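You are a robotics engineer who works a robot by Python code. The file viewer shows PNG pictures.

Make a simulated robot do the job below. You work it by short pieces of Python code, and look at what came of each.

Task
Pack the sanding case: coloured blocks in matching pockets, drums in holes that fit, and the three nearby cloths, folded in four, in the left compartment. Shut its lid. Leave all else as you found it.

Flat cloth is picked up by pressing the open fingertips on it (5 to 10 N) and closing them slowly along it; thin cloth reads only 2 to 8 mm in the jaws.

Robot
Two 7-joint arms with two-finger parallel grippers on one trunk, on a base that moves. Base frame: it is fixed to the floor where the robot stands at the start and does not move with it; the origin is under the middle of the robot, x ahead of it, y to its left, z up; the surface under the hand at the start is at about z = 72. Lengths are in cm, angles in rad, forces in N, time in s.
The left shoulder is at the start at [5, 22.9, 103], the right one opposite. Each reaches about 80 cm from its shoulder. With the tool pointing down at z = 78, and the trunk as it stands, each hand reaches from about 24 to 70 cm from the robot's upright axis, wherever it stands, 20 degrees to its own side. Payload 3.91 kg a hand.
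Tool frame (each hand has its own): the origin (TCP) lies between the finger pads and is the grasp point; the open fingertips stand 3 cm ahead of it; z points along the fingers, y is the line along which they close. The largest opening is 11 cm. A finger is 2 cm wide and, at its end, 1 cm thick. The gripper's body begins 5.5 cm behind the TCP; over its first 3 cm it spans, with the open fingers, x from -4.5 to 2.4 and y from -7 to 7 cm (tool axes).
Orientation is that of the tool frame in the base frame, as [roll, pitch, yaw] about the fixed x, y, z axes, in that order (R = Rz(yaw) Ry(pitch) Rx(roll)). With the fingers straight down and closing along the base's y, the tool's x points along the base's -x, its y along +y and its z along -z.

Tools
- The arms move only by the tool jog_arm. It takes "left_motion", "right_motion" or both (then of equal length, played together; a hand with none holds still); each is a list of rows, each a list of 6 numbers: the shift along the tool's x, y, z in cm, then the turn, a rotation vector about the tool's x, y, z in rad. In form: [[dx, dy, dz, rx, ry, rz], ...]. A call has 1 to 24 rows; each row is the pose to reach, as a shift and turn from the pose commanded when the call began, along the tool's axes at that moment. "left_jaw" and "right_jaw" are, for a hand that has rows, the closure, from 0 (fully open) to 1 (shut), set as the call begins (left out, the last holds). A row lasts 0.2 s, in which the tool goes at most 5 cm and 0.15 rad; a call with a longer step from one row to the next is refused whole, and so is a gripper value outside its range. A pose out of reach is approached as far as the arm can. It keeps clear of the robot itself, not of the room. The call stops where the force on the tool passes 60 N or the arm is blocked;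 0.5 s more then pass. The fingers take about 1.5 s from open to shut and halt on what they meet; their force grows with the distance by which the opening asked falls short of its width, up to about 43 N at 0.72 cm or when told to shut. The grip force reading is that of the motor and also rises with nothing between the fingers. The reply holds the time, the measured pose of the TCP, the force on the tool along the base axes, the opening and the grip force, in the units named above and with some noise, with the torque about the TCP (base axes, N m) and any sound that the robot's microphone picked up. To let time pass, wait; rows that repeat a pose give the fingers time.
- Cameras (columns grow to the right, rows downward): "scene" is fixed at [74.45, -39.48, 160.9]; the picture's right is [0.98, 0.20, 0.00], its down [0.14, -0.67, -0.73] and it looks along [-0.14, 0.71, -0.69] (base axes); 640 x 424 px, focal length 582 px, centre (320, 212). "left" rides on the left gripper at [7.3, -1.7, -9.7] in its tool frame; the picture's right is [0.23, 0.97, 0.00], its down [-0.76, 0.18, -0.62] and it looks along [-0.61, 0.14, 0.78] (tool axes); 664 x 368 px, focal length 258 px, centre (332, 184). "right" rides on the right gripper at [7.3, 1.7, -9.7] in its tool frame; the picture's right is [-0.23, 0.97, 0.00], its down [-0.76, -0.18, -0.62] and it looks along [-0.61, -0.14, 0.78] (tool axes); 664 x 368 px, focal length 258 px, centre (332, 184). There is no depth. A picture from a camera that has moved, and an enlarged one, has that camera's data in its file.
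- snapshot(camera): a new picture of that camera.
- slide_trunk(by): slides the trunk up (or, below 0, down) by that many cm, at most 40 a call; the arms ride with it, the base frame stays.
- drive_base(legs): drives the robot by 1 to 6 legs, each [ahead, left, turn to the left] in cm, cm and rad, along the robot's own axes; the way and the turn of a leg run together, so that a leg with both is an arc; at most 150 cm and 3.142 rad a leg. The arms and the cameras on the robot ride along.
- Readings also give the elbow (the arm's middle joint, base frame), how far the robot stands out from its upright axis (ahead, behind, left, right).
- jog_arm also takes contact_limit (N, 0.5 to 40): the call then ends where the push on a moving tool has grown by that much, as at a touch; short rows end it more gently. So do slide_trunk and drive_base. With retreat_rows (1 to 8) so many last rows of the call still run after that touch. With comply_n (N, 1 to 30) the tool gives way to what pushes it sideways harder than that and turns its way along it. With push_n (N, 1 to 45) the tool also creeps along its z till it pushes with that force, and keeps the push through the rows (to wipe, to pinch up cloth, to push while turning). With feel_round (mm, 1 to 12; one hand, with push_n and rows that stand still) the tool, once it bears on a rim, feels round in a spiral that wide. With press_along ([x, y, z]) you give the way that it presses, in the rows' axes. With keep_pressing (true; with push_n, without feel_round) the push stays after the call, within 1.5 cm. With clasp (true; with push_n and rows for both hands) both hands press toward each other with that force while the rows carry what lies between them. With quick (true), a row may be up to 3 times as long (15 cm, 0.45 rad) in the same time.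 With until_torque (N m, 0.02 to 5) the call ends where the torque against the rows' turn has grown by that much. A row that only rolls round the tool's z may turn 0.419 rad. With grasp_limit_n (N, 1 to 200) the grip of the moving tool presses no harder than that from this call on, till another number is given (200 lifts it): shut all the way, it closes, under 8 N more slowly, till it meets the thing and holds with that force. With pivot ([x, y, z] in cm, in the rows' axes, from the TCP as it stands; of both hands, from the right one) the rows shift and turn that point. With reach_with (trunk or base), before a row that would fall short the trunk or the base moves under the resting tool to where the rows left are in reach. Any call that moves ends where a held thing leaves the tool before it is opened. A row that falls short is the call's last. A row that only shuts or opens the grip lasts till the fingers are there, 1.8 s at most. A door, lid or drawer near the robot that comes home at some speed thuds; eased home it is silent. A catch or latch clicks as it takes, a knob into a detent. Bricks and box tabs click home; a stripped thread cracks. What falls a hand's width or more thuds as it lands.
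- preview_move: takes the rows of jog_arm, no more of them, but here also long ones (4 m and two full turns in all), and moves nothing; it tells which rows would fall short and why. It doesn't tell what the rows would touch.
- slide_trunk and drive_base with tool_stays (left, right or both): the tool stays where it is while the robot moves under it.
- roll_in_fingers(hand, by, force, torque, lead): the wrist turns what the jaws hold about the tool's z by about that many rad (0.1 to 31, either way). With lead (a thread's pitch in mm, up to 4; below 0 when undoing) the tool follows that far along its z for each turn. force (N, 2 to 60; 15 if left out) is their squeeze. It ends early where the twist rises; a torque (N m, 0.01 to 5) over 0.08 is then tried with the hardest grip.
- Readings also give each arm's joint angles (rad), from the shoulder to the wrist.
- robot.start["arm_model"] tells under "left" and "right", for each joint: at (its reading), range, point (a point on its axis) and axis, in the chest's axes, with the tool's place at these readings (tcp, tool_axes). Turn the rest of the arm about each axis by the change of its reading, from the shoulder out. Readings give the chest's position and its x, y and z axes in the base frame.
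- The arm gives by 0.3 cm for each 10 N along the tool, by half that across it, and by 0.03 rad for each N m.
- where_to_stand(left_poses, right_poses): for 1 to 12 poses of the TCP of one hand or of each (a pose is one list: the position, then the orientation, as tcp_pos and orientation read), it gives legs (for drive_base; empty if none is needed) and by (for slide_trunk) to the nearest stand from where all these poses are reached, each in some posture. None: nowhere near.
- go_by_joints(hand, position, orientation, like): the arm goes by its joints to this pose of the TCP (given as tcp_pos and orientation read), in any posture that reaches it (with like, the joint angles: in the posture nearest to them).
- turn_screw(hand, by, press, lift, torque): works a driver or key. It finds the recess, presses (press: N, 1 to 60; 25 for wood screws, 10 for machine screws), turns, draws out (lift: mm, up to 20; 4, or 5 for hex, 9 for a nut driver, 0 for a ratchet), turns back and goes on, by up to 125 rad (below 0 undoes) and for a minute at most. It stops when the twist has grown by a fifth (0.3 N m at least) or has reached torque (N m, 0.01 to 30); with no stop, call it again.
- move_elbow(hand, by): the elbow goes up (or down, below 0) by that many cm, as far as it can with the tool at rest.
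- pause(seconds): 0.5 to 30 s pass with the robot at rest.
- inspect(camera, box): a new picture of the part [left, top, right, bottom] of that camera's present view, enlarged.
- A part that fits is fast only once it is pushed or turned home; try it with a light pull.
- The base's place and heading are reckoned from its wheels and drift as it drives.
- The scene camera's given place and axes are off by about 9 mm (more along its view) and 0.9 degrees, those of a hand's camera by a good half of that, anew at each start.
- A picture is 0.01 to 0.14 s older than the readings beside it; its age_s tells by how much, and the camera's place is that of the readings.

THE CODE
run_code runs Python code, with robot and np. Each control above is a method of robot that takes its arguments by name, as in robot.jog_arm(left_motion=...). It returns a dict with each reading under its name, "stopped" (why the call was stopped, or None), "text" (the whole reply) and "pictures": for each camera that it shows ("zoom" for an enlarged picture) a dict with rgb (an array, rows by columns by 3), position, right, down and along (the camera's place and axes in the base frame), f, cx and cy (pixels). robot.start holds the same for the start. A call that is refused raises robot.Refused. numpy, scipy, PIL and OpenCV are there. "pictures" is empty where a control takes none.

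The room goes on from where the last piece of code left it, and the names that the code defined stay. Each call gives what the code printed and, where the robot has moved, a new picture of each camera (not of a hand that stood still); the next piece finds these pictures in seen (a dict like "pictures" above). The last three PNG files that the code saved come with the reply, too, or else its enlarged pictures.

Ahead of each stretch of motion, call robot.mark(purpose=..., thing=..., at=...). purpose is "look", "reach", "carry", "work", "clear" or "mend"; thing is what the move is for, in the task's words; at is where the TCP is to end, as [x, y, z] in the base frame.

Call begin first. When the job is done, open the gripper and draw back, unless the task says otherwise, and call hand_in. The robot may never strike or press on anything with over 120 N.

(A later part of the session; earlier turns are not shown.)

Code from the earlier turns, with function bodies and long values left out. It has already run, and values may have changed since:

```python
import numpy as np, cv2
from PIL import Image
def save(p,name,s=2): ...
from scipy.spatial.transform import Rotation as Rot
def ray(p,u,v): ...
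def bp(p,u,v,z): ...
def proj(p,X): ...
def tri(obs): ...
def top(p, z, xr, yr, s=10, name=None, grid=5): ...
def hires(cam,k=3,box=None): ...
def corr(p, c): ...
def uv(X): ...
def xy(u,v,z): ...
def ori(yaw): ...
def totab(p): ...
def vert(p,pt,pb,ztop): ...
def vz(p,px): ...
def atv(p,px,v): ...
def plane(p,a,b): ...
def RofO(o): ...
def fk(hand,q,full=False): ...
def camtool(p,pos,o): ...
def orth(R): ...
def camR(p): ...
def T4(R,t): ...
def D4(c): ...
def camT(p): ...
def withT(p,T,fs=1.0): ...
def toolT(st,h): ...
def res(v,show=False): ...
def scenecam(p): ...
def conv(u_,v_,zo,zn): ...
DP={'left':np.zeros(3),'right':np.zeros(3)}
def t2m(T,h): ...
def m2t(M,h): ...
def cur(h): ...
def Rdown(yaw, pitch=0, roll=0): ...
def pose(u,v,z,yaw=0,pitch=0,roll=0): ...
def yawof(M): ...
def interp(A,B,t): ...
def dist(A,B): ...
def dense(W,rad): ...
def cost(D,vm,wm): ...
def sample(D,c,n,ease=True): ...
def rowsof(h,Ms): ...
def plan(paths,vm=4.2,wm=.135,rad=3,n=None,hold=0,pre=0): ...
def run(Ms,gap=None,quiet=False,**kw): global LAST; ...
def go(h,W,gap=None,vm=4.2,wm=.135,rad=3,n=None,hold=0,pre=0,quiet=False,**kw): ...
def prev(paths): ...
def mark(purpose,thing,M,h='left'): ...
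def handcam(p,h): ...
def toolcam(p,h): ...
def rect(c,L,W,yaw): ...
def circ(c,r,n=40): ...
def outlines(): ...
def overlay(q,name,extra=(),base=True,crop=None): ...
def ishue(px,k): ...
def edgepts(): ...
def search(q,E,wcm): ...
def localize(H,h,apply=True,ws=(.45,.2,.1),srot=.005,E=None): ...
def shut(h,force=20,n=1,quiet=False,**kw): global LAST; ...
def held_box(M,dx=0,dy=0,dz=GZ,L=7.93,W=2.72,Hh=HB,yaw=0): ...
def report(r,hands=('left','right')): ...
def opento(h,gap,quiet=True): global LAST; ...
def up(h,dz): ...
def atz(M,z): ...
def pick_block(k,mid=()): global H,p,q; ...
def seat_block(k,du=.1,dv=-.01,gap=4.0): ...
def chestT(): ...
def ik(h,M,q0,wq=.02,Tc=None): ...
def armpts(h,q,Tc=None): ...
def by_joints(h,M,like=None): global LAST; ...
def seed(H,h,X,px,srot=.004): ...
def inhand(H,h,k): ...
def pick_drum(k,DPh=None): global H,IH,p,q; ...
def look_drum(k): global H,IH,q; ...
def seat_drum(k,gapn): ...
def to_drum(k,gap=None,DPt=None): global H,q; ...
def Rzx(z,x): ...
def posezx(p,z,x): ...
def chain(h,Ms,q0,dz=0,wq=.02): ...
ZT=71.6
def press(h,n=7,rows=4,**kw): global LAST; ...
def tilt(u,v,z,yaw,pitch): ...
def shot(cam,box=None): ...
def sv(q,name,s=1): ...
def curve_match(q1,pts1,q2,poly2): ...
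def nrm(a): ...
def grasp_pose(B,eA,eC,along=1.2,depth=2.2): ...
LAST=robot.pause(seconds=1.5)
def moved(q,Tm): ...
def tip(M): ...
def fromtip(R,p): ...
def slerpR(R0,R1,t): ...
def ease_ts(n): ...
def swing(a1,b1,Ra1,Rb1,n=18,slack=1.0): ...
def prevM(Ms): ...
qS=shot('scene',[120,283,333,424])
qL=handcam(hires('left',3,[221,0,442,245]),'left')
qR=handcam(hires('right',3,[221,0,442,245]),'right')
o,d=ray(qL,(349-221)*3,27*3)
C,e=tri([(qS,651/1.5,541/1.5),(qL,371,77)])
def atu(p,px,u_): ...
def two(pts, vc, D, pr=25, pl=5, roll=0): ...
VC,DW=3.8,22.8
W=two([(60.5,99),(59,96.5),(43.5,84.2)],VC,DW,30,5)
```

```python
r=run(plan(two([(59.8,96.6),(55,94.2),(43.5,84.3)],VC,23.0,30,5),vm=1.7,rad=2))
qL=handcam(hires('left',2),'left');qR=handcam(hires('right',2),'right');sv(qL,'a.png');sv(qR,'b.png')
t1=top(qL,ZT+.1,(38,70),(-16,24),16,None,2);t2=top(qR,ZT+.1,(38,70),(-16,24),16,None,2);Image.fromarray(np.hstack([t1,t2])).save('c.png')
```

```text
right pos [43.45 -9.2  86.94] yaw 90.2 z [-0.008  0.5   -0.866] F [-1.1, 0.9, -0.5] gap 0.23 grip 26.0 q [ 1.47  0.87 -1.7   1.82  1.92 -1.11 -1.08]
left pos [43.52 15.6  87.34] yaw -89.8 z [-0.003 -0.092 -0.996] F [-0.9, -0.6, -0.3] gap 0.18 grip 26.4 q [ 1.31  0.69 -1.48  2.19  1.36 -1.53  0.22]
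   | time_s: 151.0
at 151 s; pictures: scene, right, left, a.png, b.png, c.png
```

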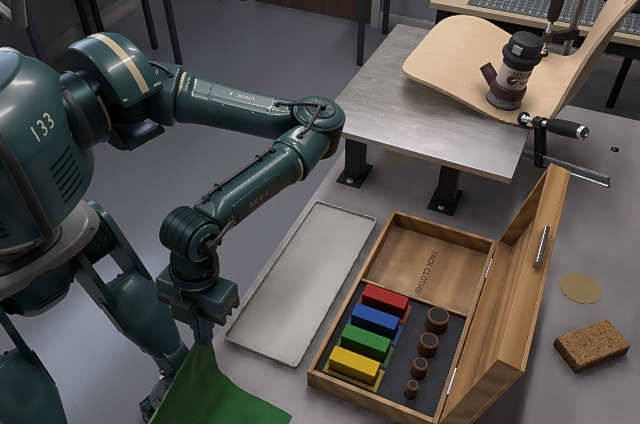

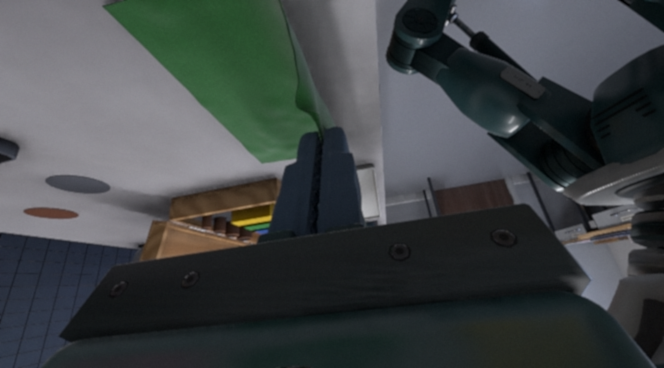

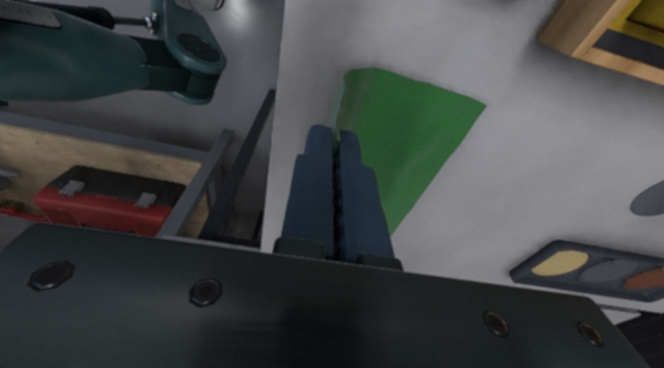

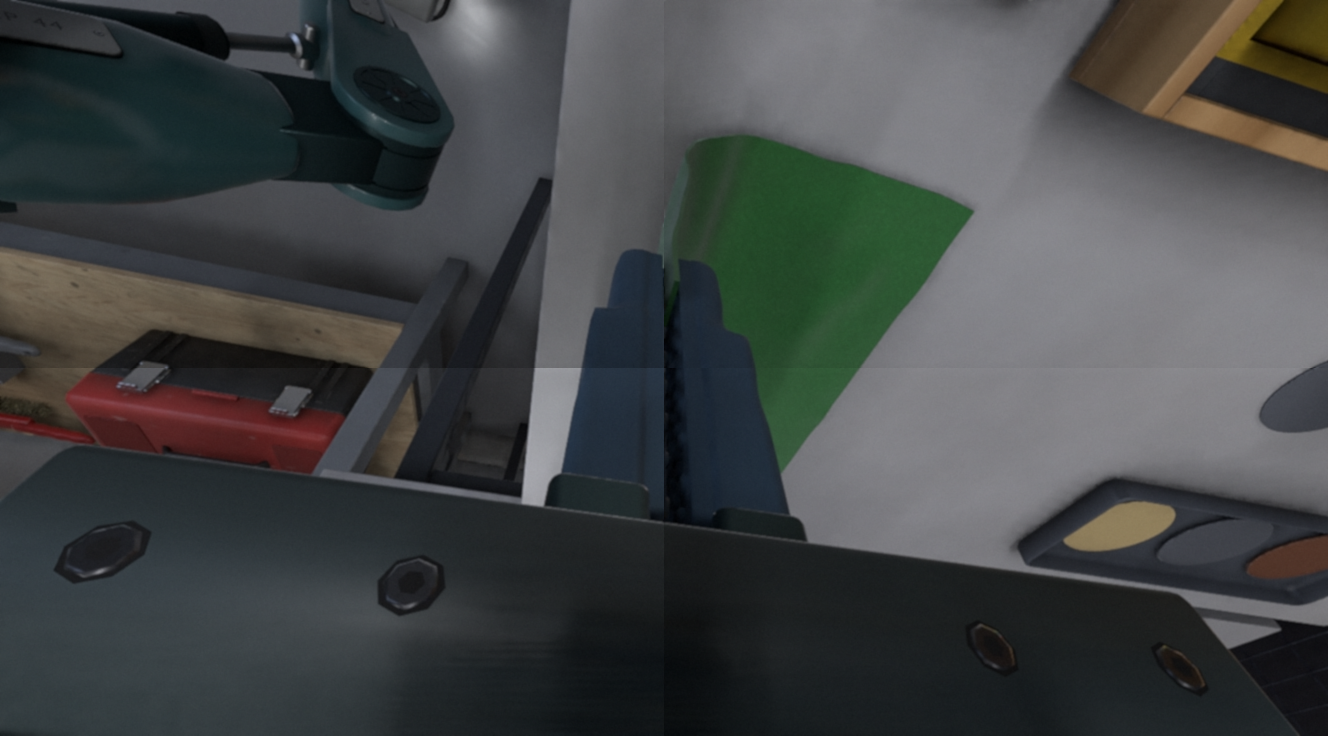

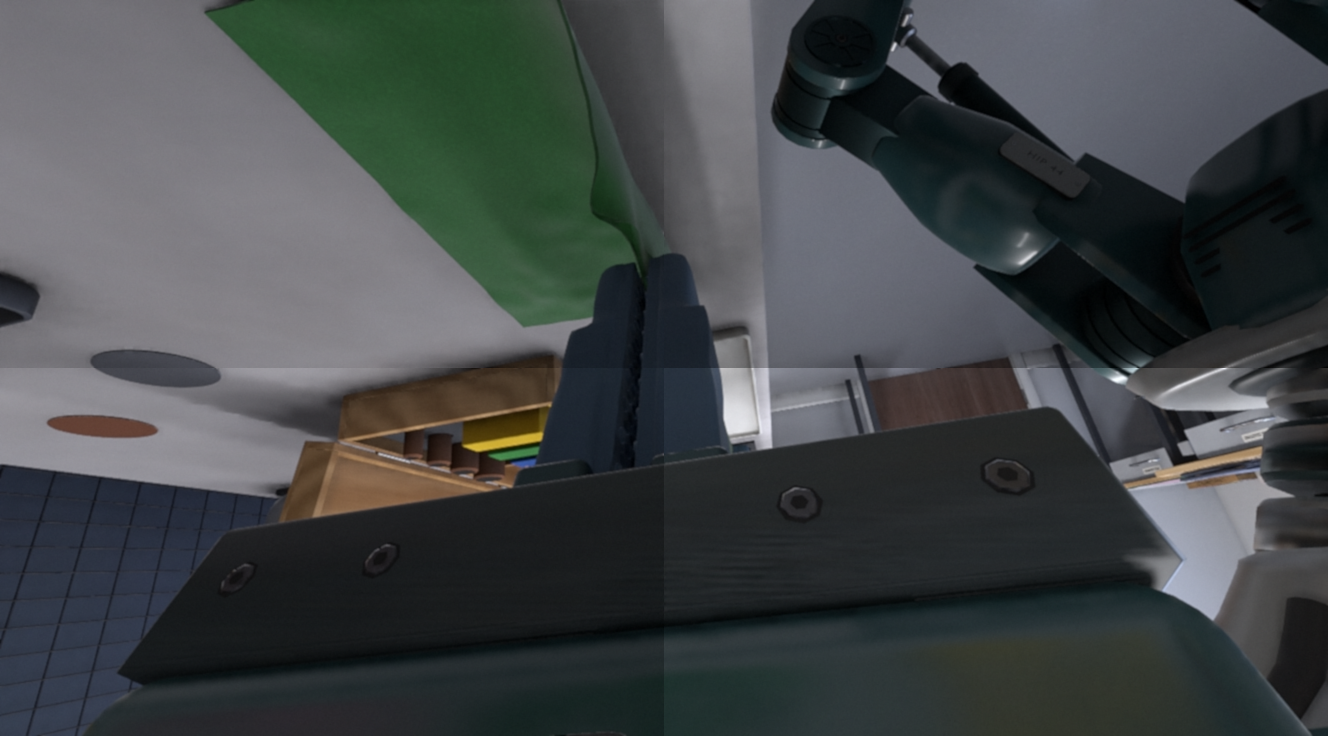

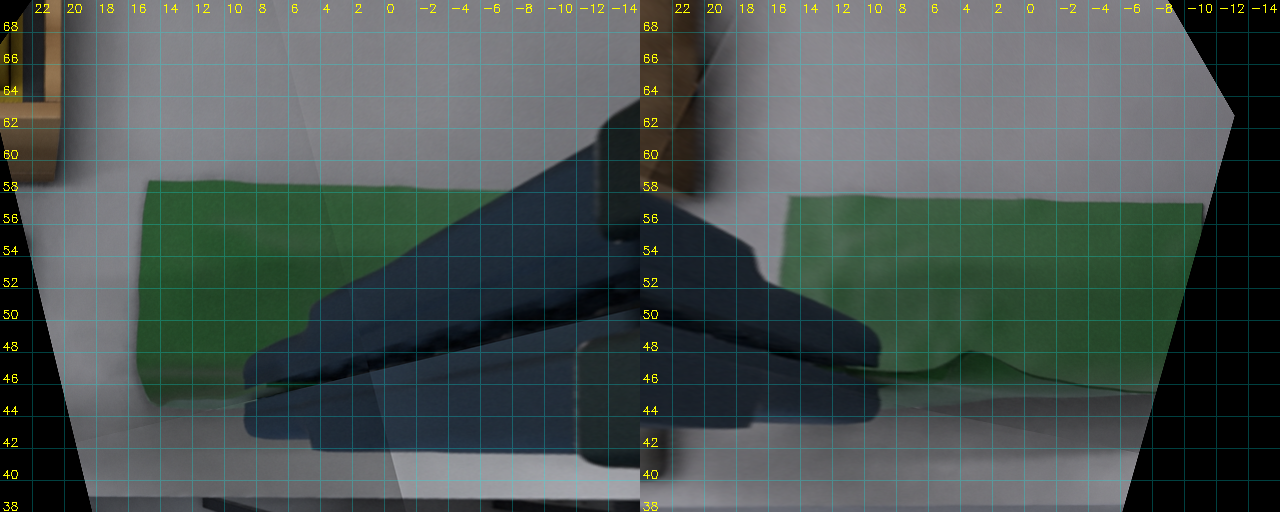

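```python
DP['right']=DP['right']+np.array([.8,.05,0])
def two2(pl_,pr_,pr=30,pl=5,roll=0,yw=0):
    R=Rot.from_euler('y',roll,degrees=True).as_matrix()
    return {'left':[fromtip(R@Rdown(-90+yw,pl),p_) for p_ in pl_],'right':[fromtip(R@Rdown(90+yw,pr),p_) for p_ in pr_]}
W=two2([(48,14.9,82),(53,14.3,78.3),(56.4,14.0,73.0)],[(47.8,-8.0,82),(52.4,-8.5,78.3),(55.6,-8.7,73.3)],yw=-1.3);prevM(W)
mark('work','green cloth',W['left'][-1])
r=run(plan(W,vm=1.6,rad=2.5))
qL=handcam(hires('left',2),'left');qR=handcam(hires('right',2),'right');sv(qL,'a.png');sv(qR,'b.png')
qS=shot('scene',[160,283,373,424]);sv(qS,'c.png',1.5)
```

```text
every row is in reach
left pos [56.45 14.24 76.  ] yaw -91.4 z [ 0.005 -0.083 -0.997] F [-1.2, -0.6, -0.2] gap 0.18 grip 26.7 q [ 1.2   0.58 -1.57  1.59  1.27 -1.3  -0.26]
right pos [ 55.65 -10.24  75.95] yaw 88.6 z [ 0.014  0.498 -0.867] F [-1.0, 0.7, -0.1] gap 0.23 grip 26.5 q [ 1.27  0.49 -1.69  1.11  2.   -1.09 -1.43]
   | time_s: 154.0
at 154 s; pictures: scene, right, left, a.png, b.png, c.png
```

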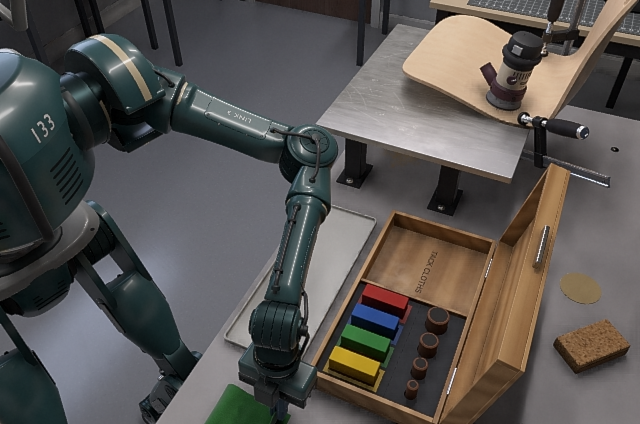

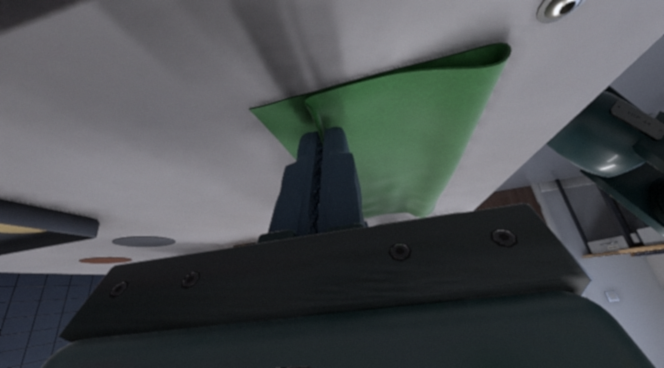

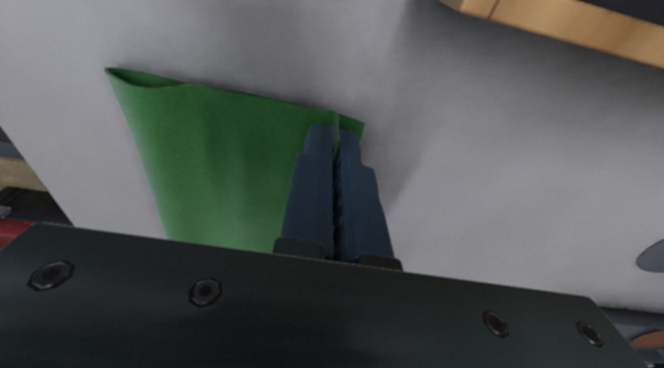

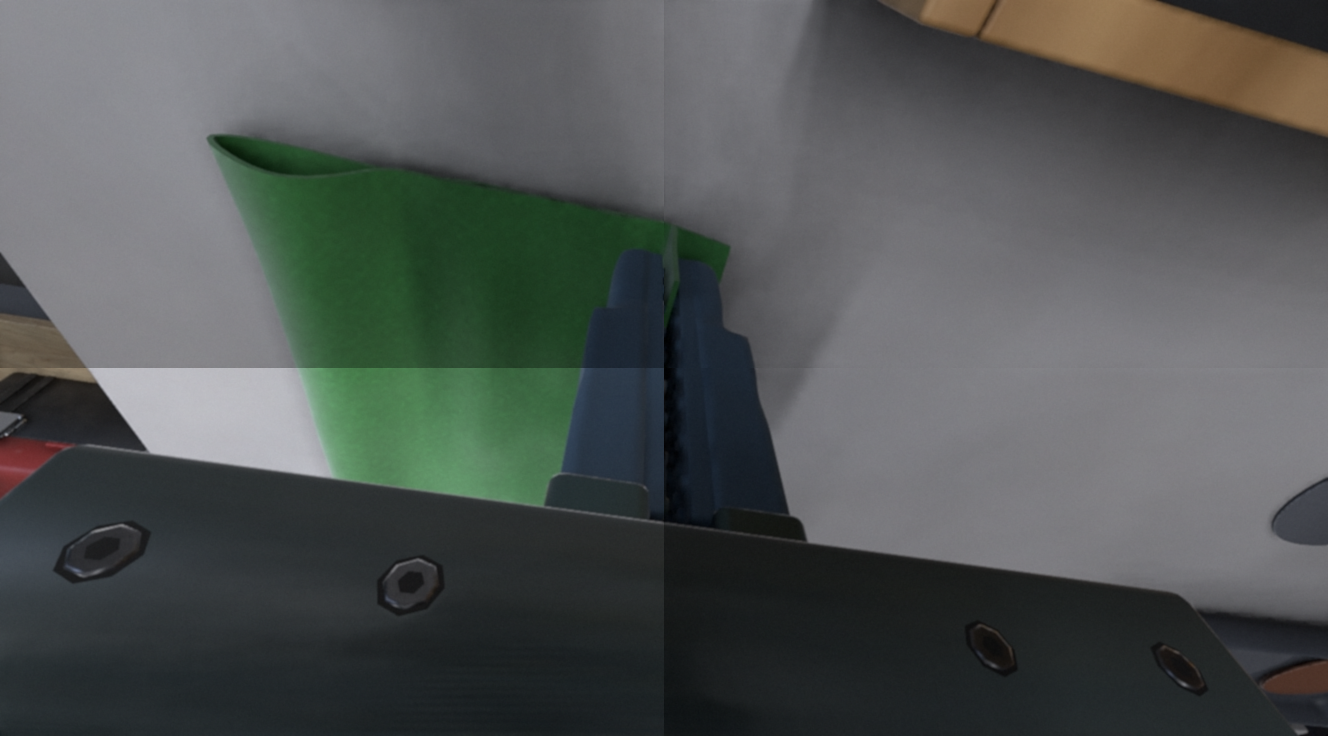

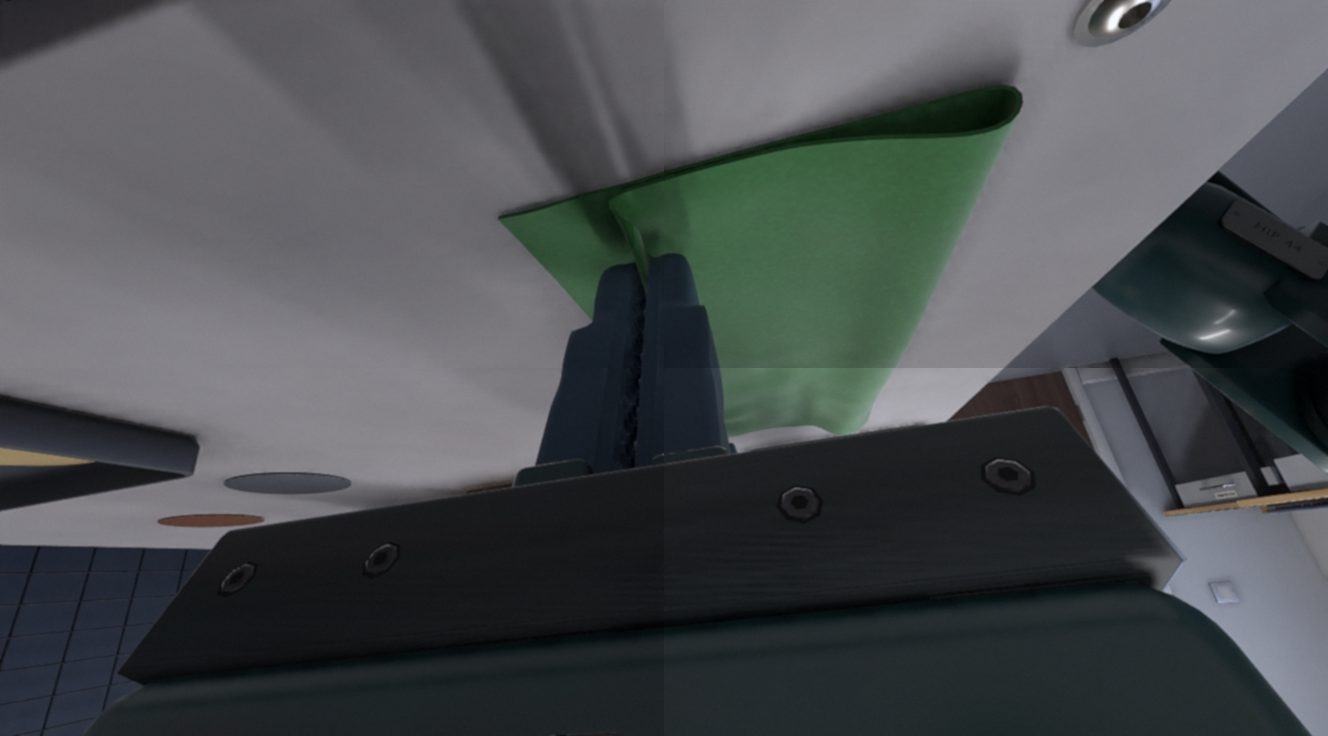

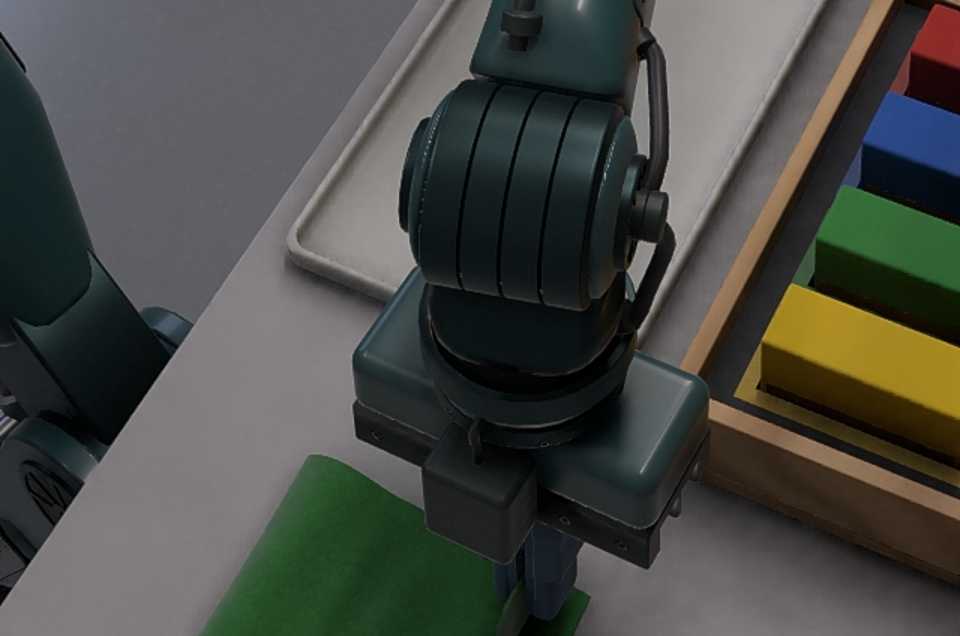

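```python
def shift(M,d):
    M=M.copy();M[:3,3]+=np.asarray(d,float);return M
cl,cr=cur('left'),cur('right')
mark('clear','green cloth',shift(cl,[1,0,5]))
Ms={'left':[cl,shift(cl,[.3,0,.3]),shift(cl,[.8,0,1.5]),shift(cl,[1,0,3.5])],'right':[cr,shift(cr,[.3,0,.3]),shift(cr,[.8,0,1.5]),shift(cr,[1,0,3.5])]}
run(Ms,gap={'left':3.8,'right':3.8},quiet=True)
Mh=pose(51.8,-9.6,83,0);mark('reach','green cloth',atz(Mh,75),'right')
W={'left':[shift(cl,[0,3,10]),pose(50,32,92,-45)],'right':[shift(cr,[0,0,7]),Mh]};prevM(W)
r=run(plan(W,vm=3.5,wm=.135))
qL=handcam(hires('left',2),'left');qR=handcam(hires('right',2),'right');sv(qR,'b.png')
t1=top(qL,ZT+.3,(38,70),(-16,24),16,None,2);t2=top(qR,ZT+.3,(38,70),(-16,24),16,None,2);Image.fromarray(np.hstack([t1,t2])).save('c.png')
```

```text
every row is in reach
left pos [50.09 31.94 92.05] yaw -45.1 z [ 0.     0.002 -1.   ] F [-0.9, -0.4, -0.5] gap 3.8 grip 0.0 q [ 1.4   1.22 -1.39  2.21  1.54 -1.63  0.5 ]
right pos [51.78 -9.54 83.03] yaw 0.2 z [ 0.005 -0.    -1.   ] F [0.2, 0.0, -0.1] gap 3.85 grip 0.1 q [ 1.68  0.45 -2.03  1.56  1.68 -1.16  0.75]
   | time_s: 159.4
at 159 s; pictures: scene, right, left, b.png, c.png
```

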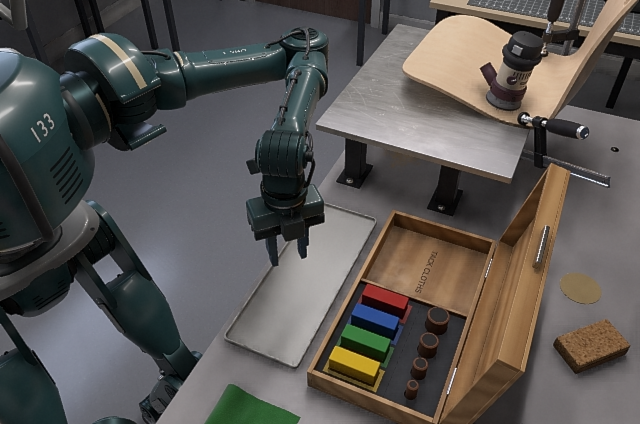

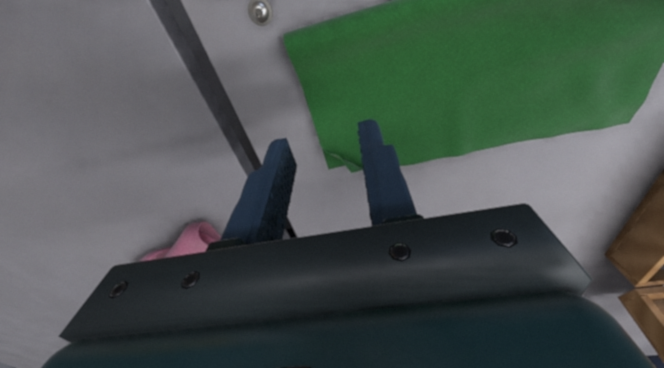

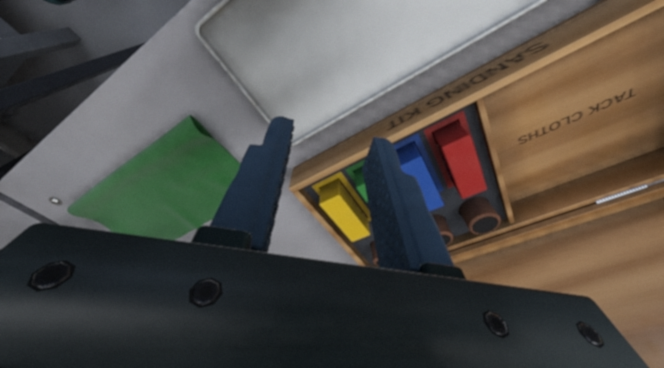

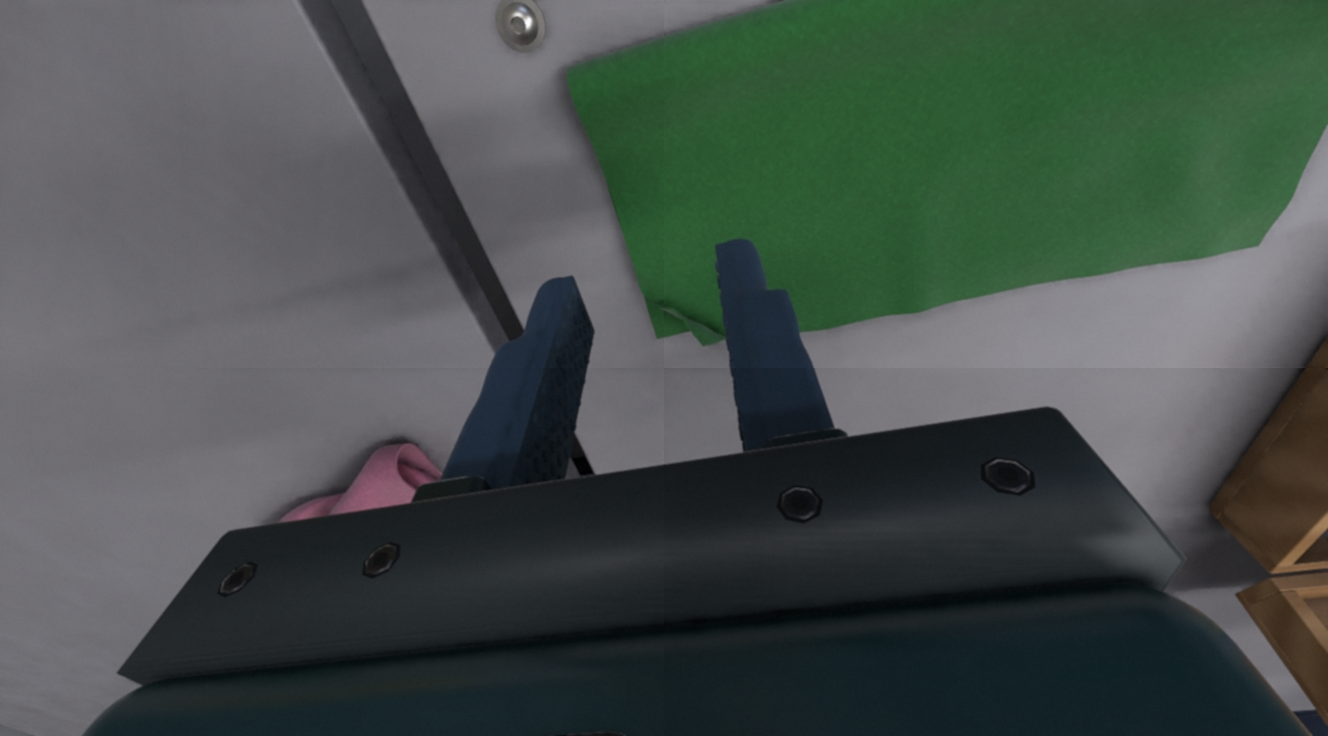

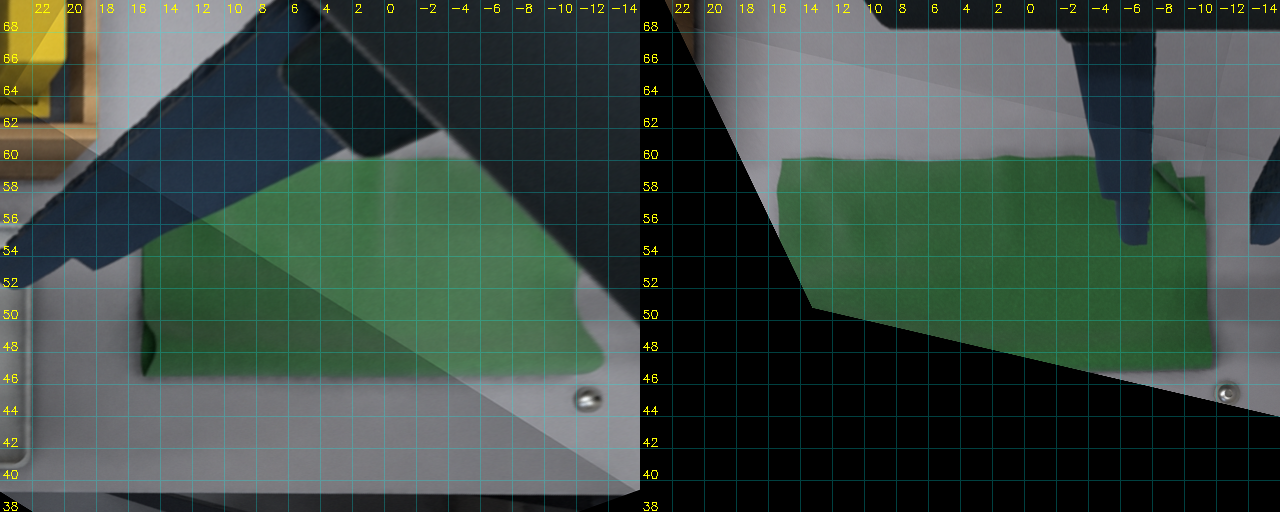

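```python
z=shot('right',[280,125,390,186]);sv(z,'a.png',1.6)
z=shot('left',[50,100,270,250]);sv(z,'b.png',1.6)
```

```text
at 159 s; pictures: a.png, b.png
```

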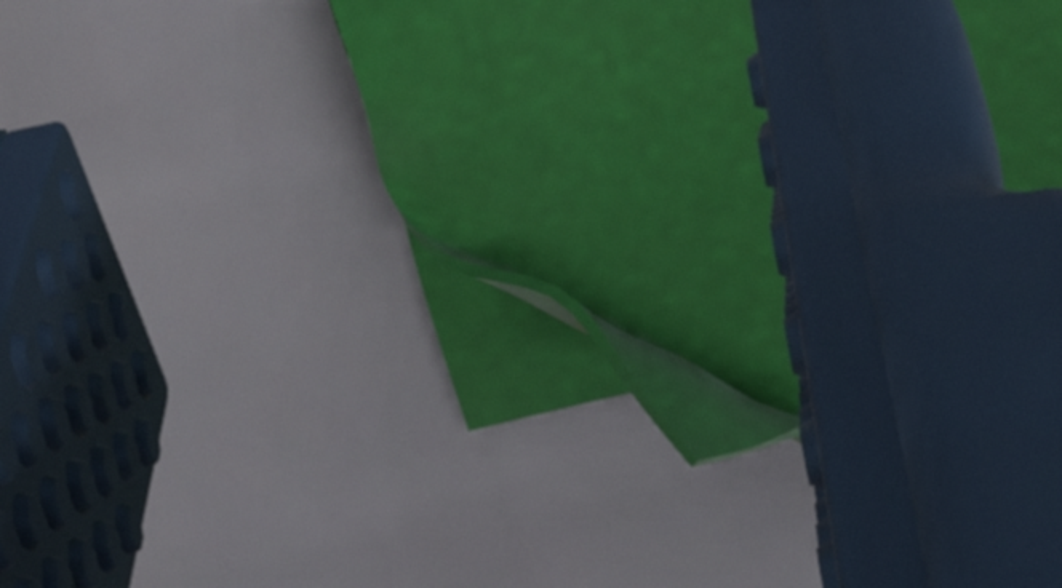

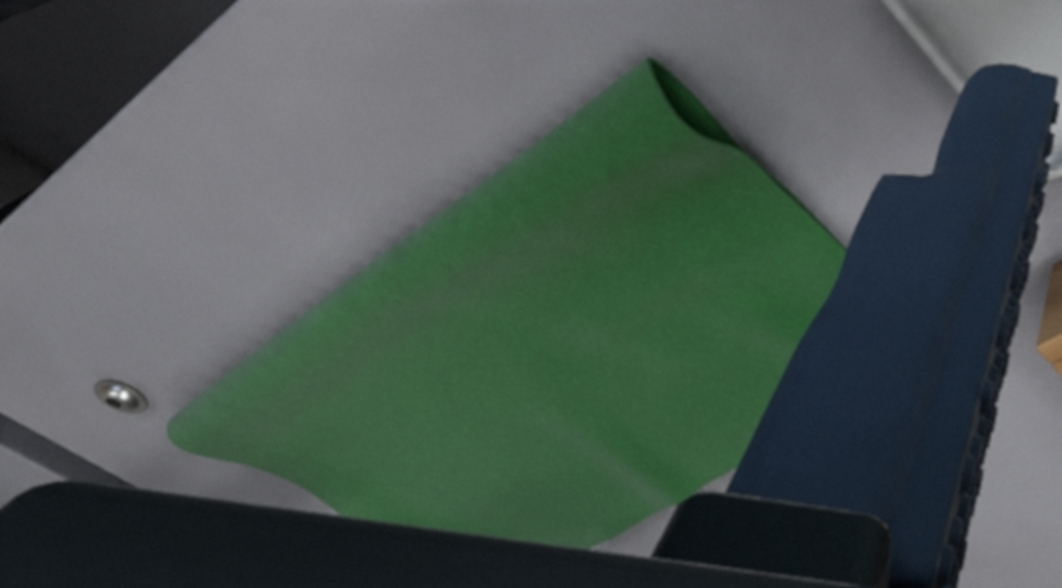

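```python
def pinch(h,Mc,force=15,push=6,pre=1.0,rows=4,via=()):
    global LAST
    go(h,list(via)+[shift(Mc,[0,0,pre])],vm=2.5,rad=1.5,quiet=True)
    press(h,push,rows=rows)
    LAST=robot.jog_arm(**{h+'_motion':[[0]*6]*5,h+'_jaw':1.0},push_n=push,grasp_limit_n=force);report(LAST,[h])
Mc=fromtip(Rdown(0,0,4),[53.2,-9.75,ZT+.45]);mark('work','green cloth',Mc,'right')
pinch('right',Mc,pre=.5)
H=hires('right',4,[166,30,498,214]);sv(H,'a.png')
z=shot('left',[50,100,270,250]);sv(z,'b.png',1.6)
```

```text
right pos [53.18 -9.97 75.04] yaw -0.2 z [-0.001  0.065 -0.998] F [-1.1, -0.8, 6.9] gap 3.85 grip 0.9 q [ 1.49  0.4  -2.04  1.36  1.66 -1.03  0.62]
   | time_s: 161.8
right pos [53.25 -9.84 74.98] yaw -0.1 z [ 0.003  0.08  -0.997] F [-0.5, 0.5, 6.2] gap 0.65 grip 16.5 q [ 1.48  0.4  -2.02  1.35  1.67 -1.03  0.61]
   | time_s: 165.4
at 165 s; pictures: scene, right, a.png, b.png
```

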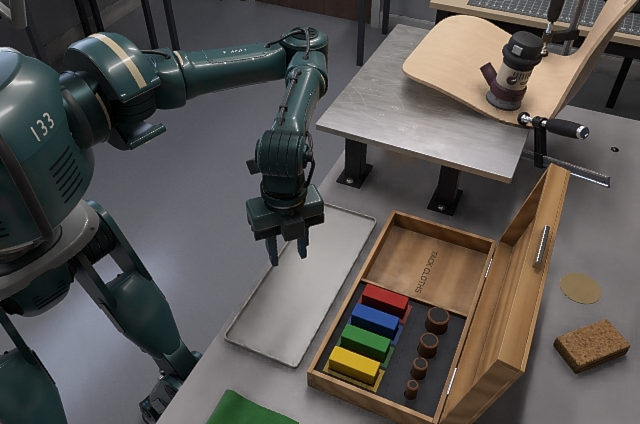

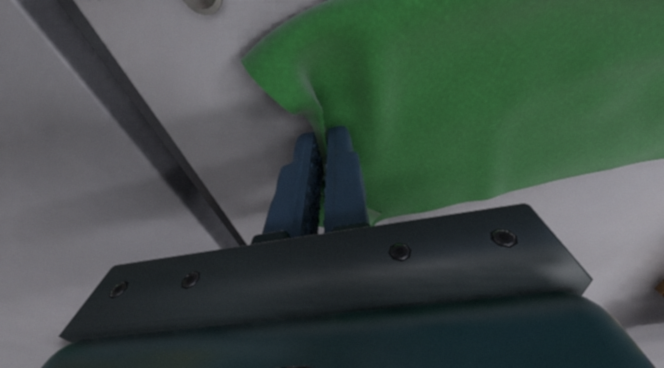

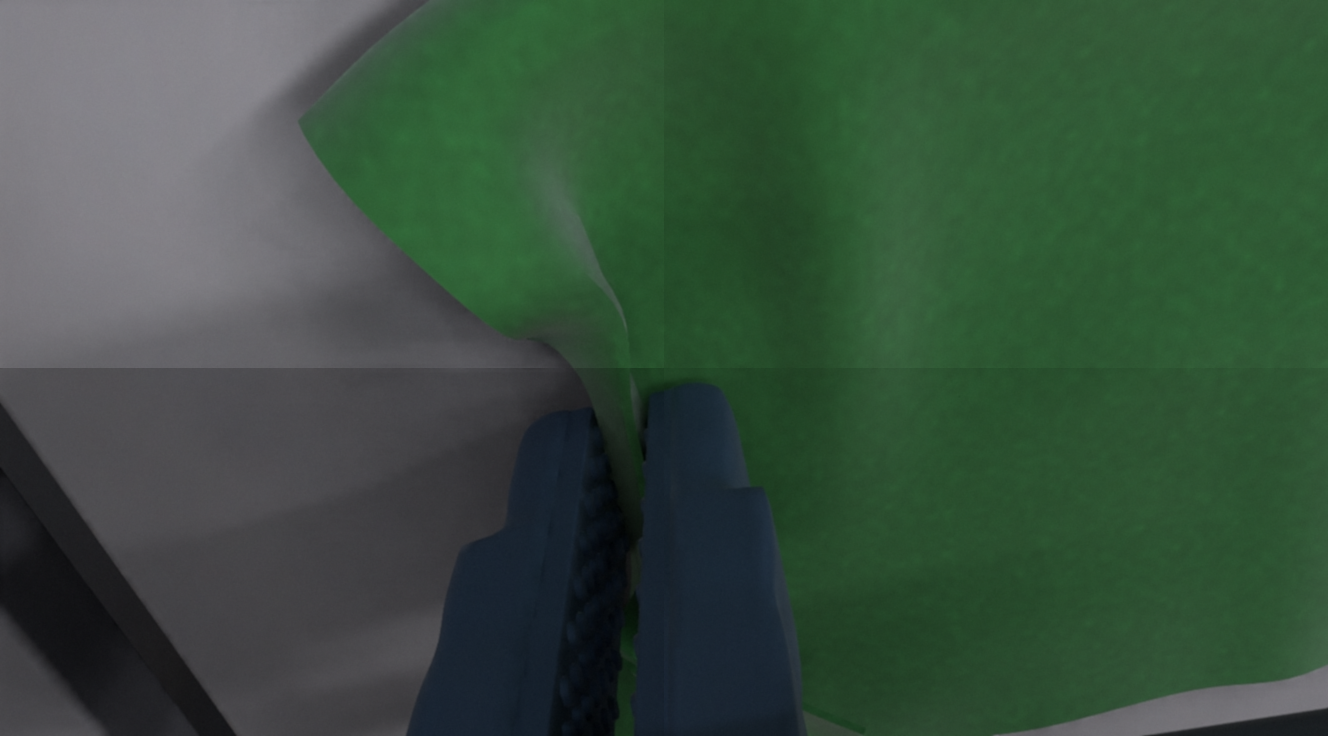

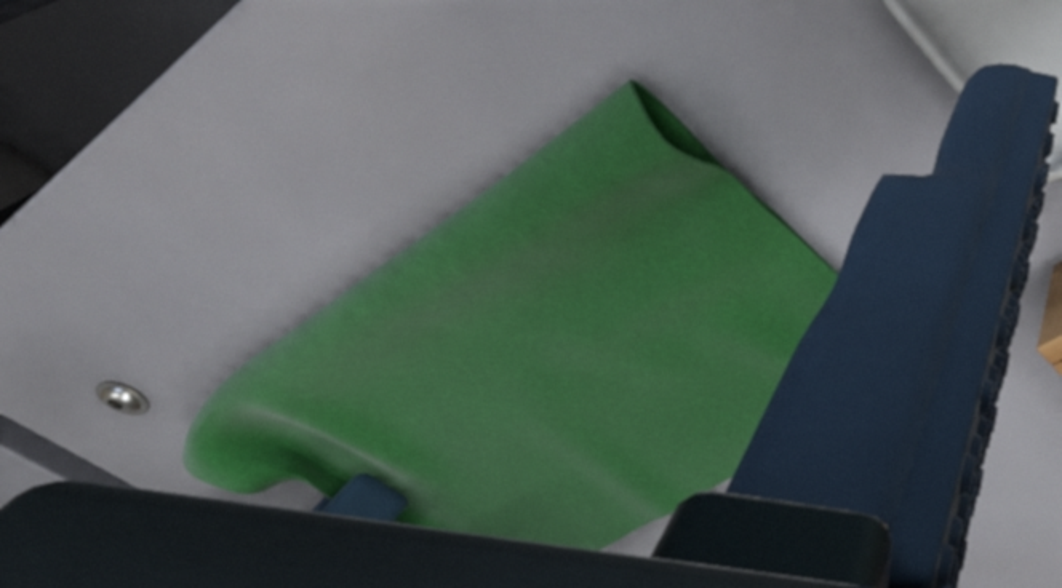

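```python
print(bp(z,632/1.6,81/1.6,ZT+.8))
def T1(v_,z_,roll=0,u_=53.2,yaw=0): return fromtip(Rdown(yaw,0,roll),[u_,v_,z_])
mark('work','green cloth',T1(9.8,73.5,-20),'right')
W=[T1(-8.3,77.5,4),T1(-4,82,0),T1(2.5,83,-8)];prevM({'right':W+[T1(7,80,-14),T1(9.8,73.4,-20)]})
go('right',W,vm=1.8,rad=3)
qL=handcam(hires('left',3,[0,60,332,305]),'left');qR=handcam(hires('right',2),'right');sv(qL,'a.png');sv(qR,'b.png')
qS=shot('scene',[160,283,373,424]);sv(qS,'c.png',1.5)
```

```text
[46.599 14.379 72.4  ]
every row is in reach
right pos [53.24  2.9  85.65] yaw -0.3 z [-0.004 -0.147 -0.989] F [0.0, 0.3, 0.0] gap 0.57 grip 12.8 q [ 1.7   0.07 -1.97  1.42  1.69 -1.33  1.  ]
   | time_s: 168.2
at 169 s; pictures: scene, right, a.png, b.png, c.png
```

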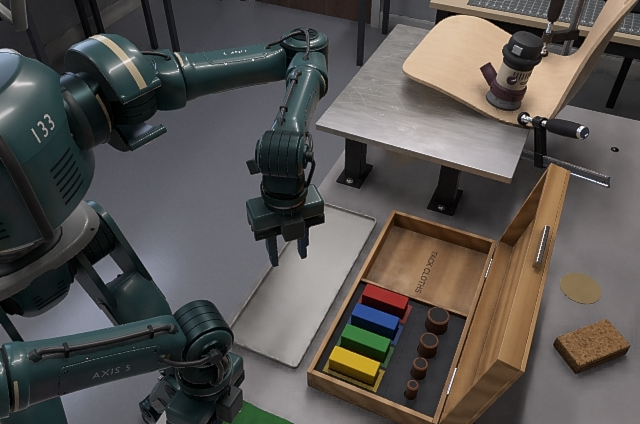

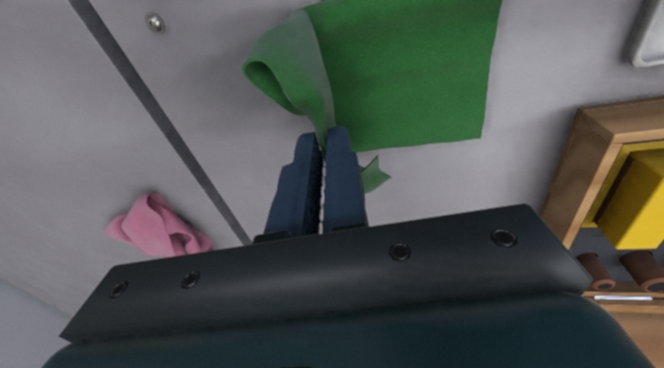

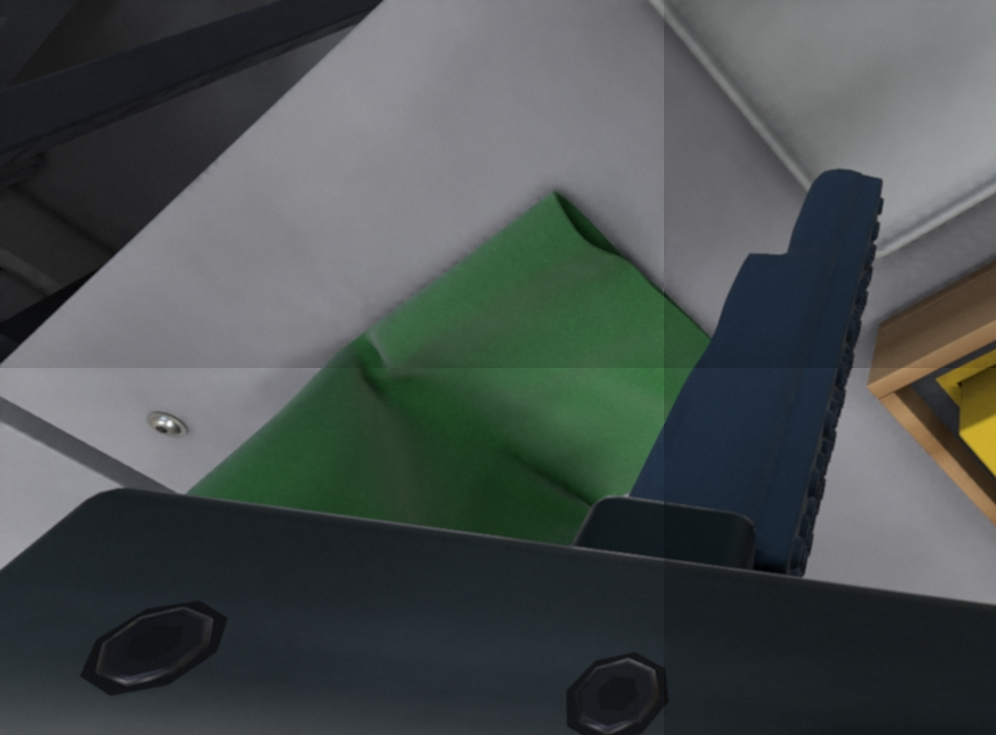

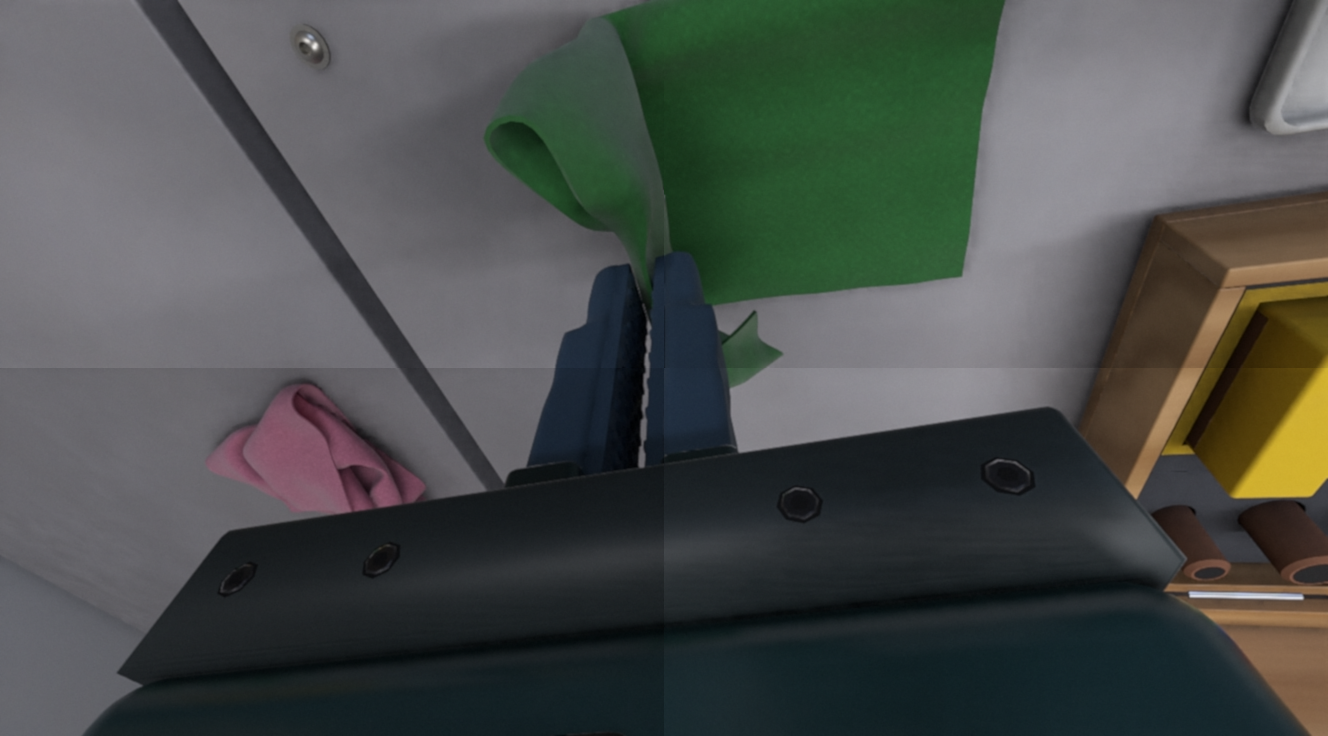

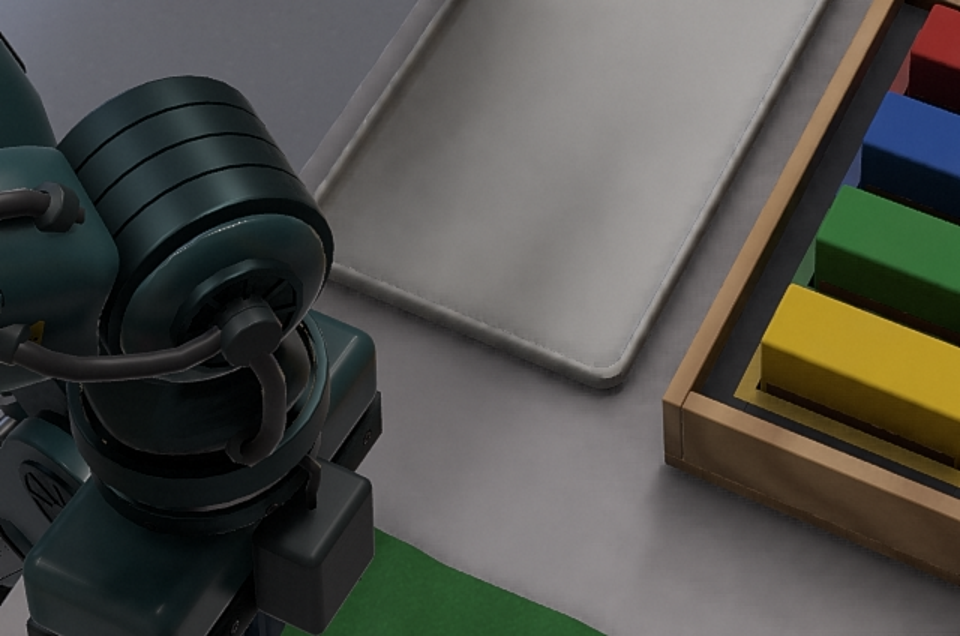

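```python
E1=bp(qR,962,276,ZT+.3);E2=bp(qR,985,100,ZT+.3);print(E1,E2,bp(qR,720,303,ZT+.3))
ve=(E1[1]+E2[1])/2
go('right',[T1(7,80.3,-14),T1(ve-3.7,76,-19),T1(ve-3.6,73.4,-20)],vm=1.6,rad=2)
qL=handcam(hires('left',3,[0,60,332,305]),'left');qR=handcam(hires('right',2),'right');sv(qL,'a.png');sv(qR,'b.png')
```

```text
[60.709 13.765 71.9  ] [53.089 13.768 71.9  ] [60.556  2.39  71.9  ]
right pos [53.09 11.21 76.18] yaw 0.2 z [ 0.004 -0.341 -0.94 ] F [-0.1, 0.3, 0.0] gap 0.55 grip 12.2 q [ 1.41 -0.3  -2.    1.02  1.46 -1.46  1.07]
   | time_s: 171.0
at 171 s; pictures: scene, right, a.png, b.png
```

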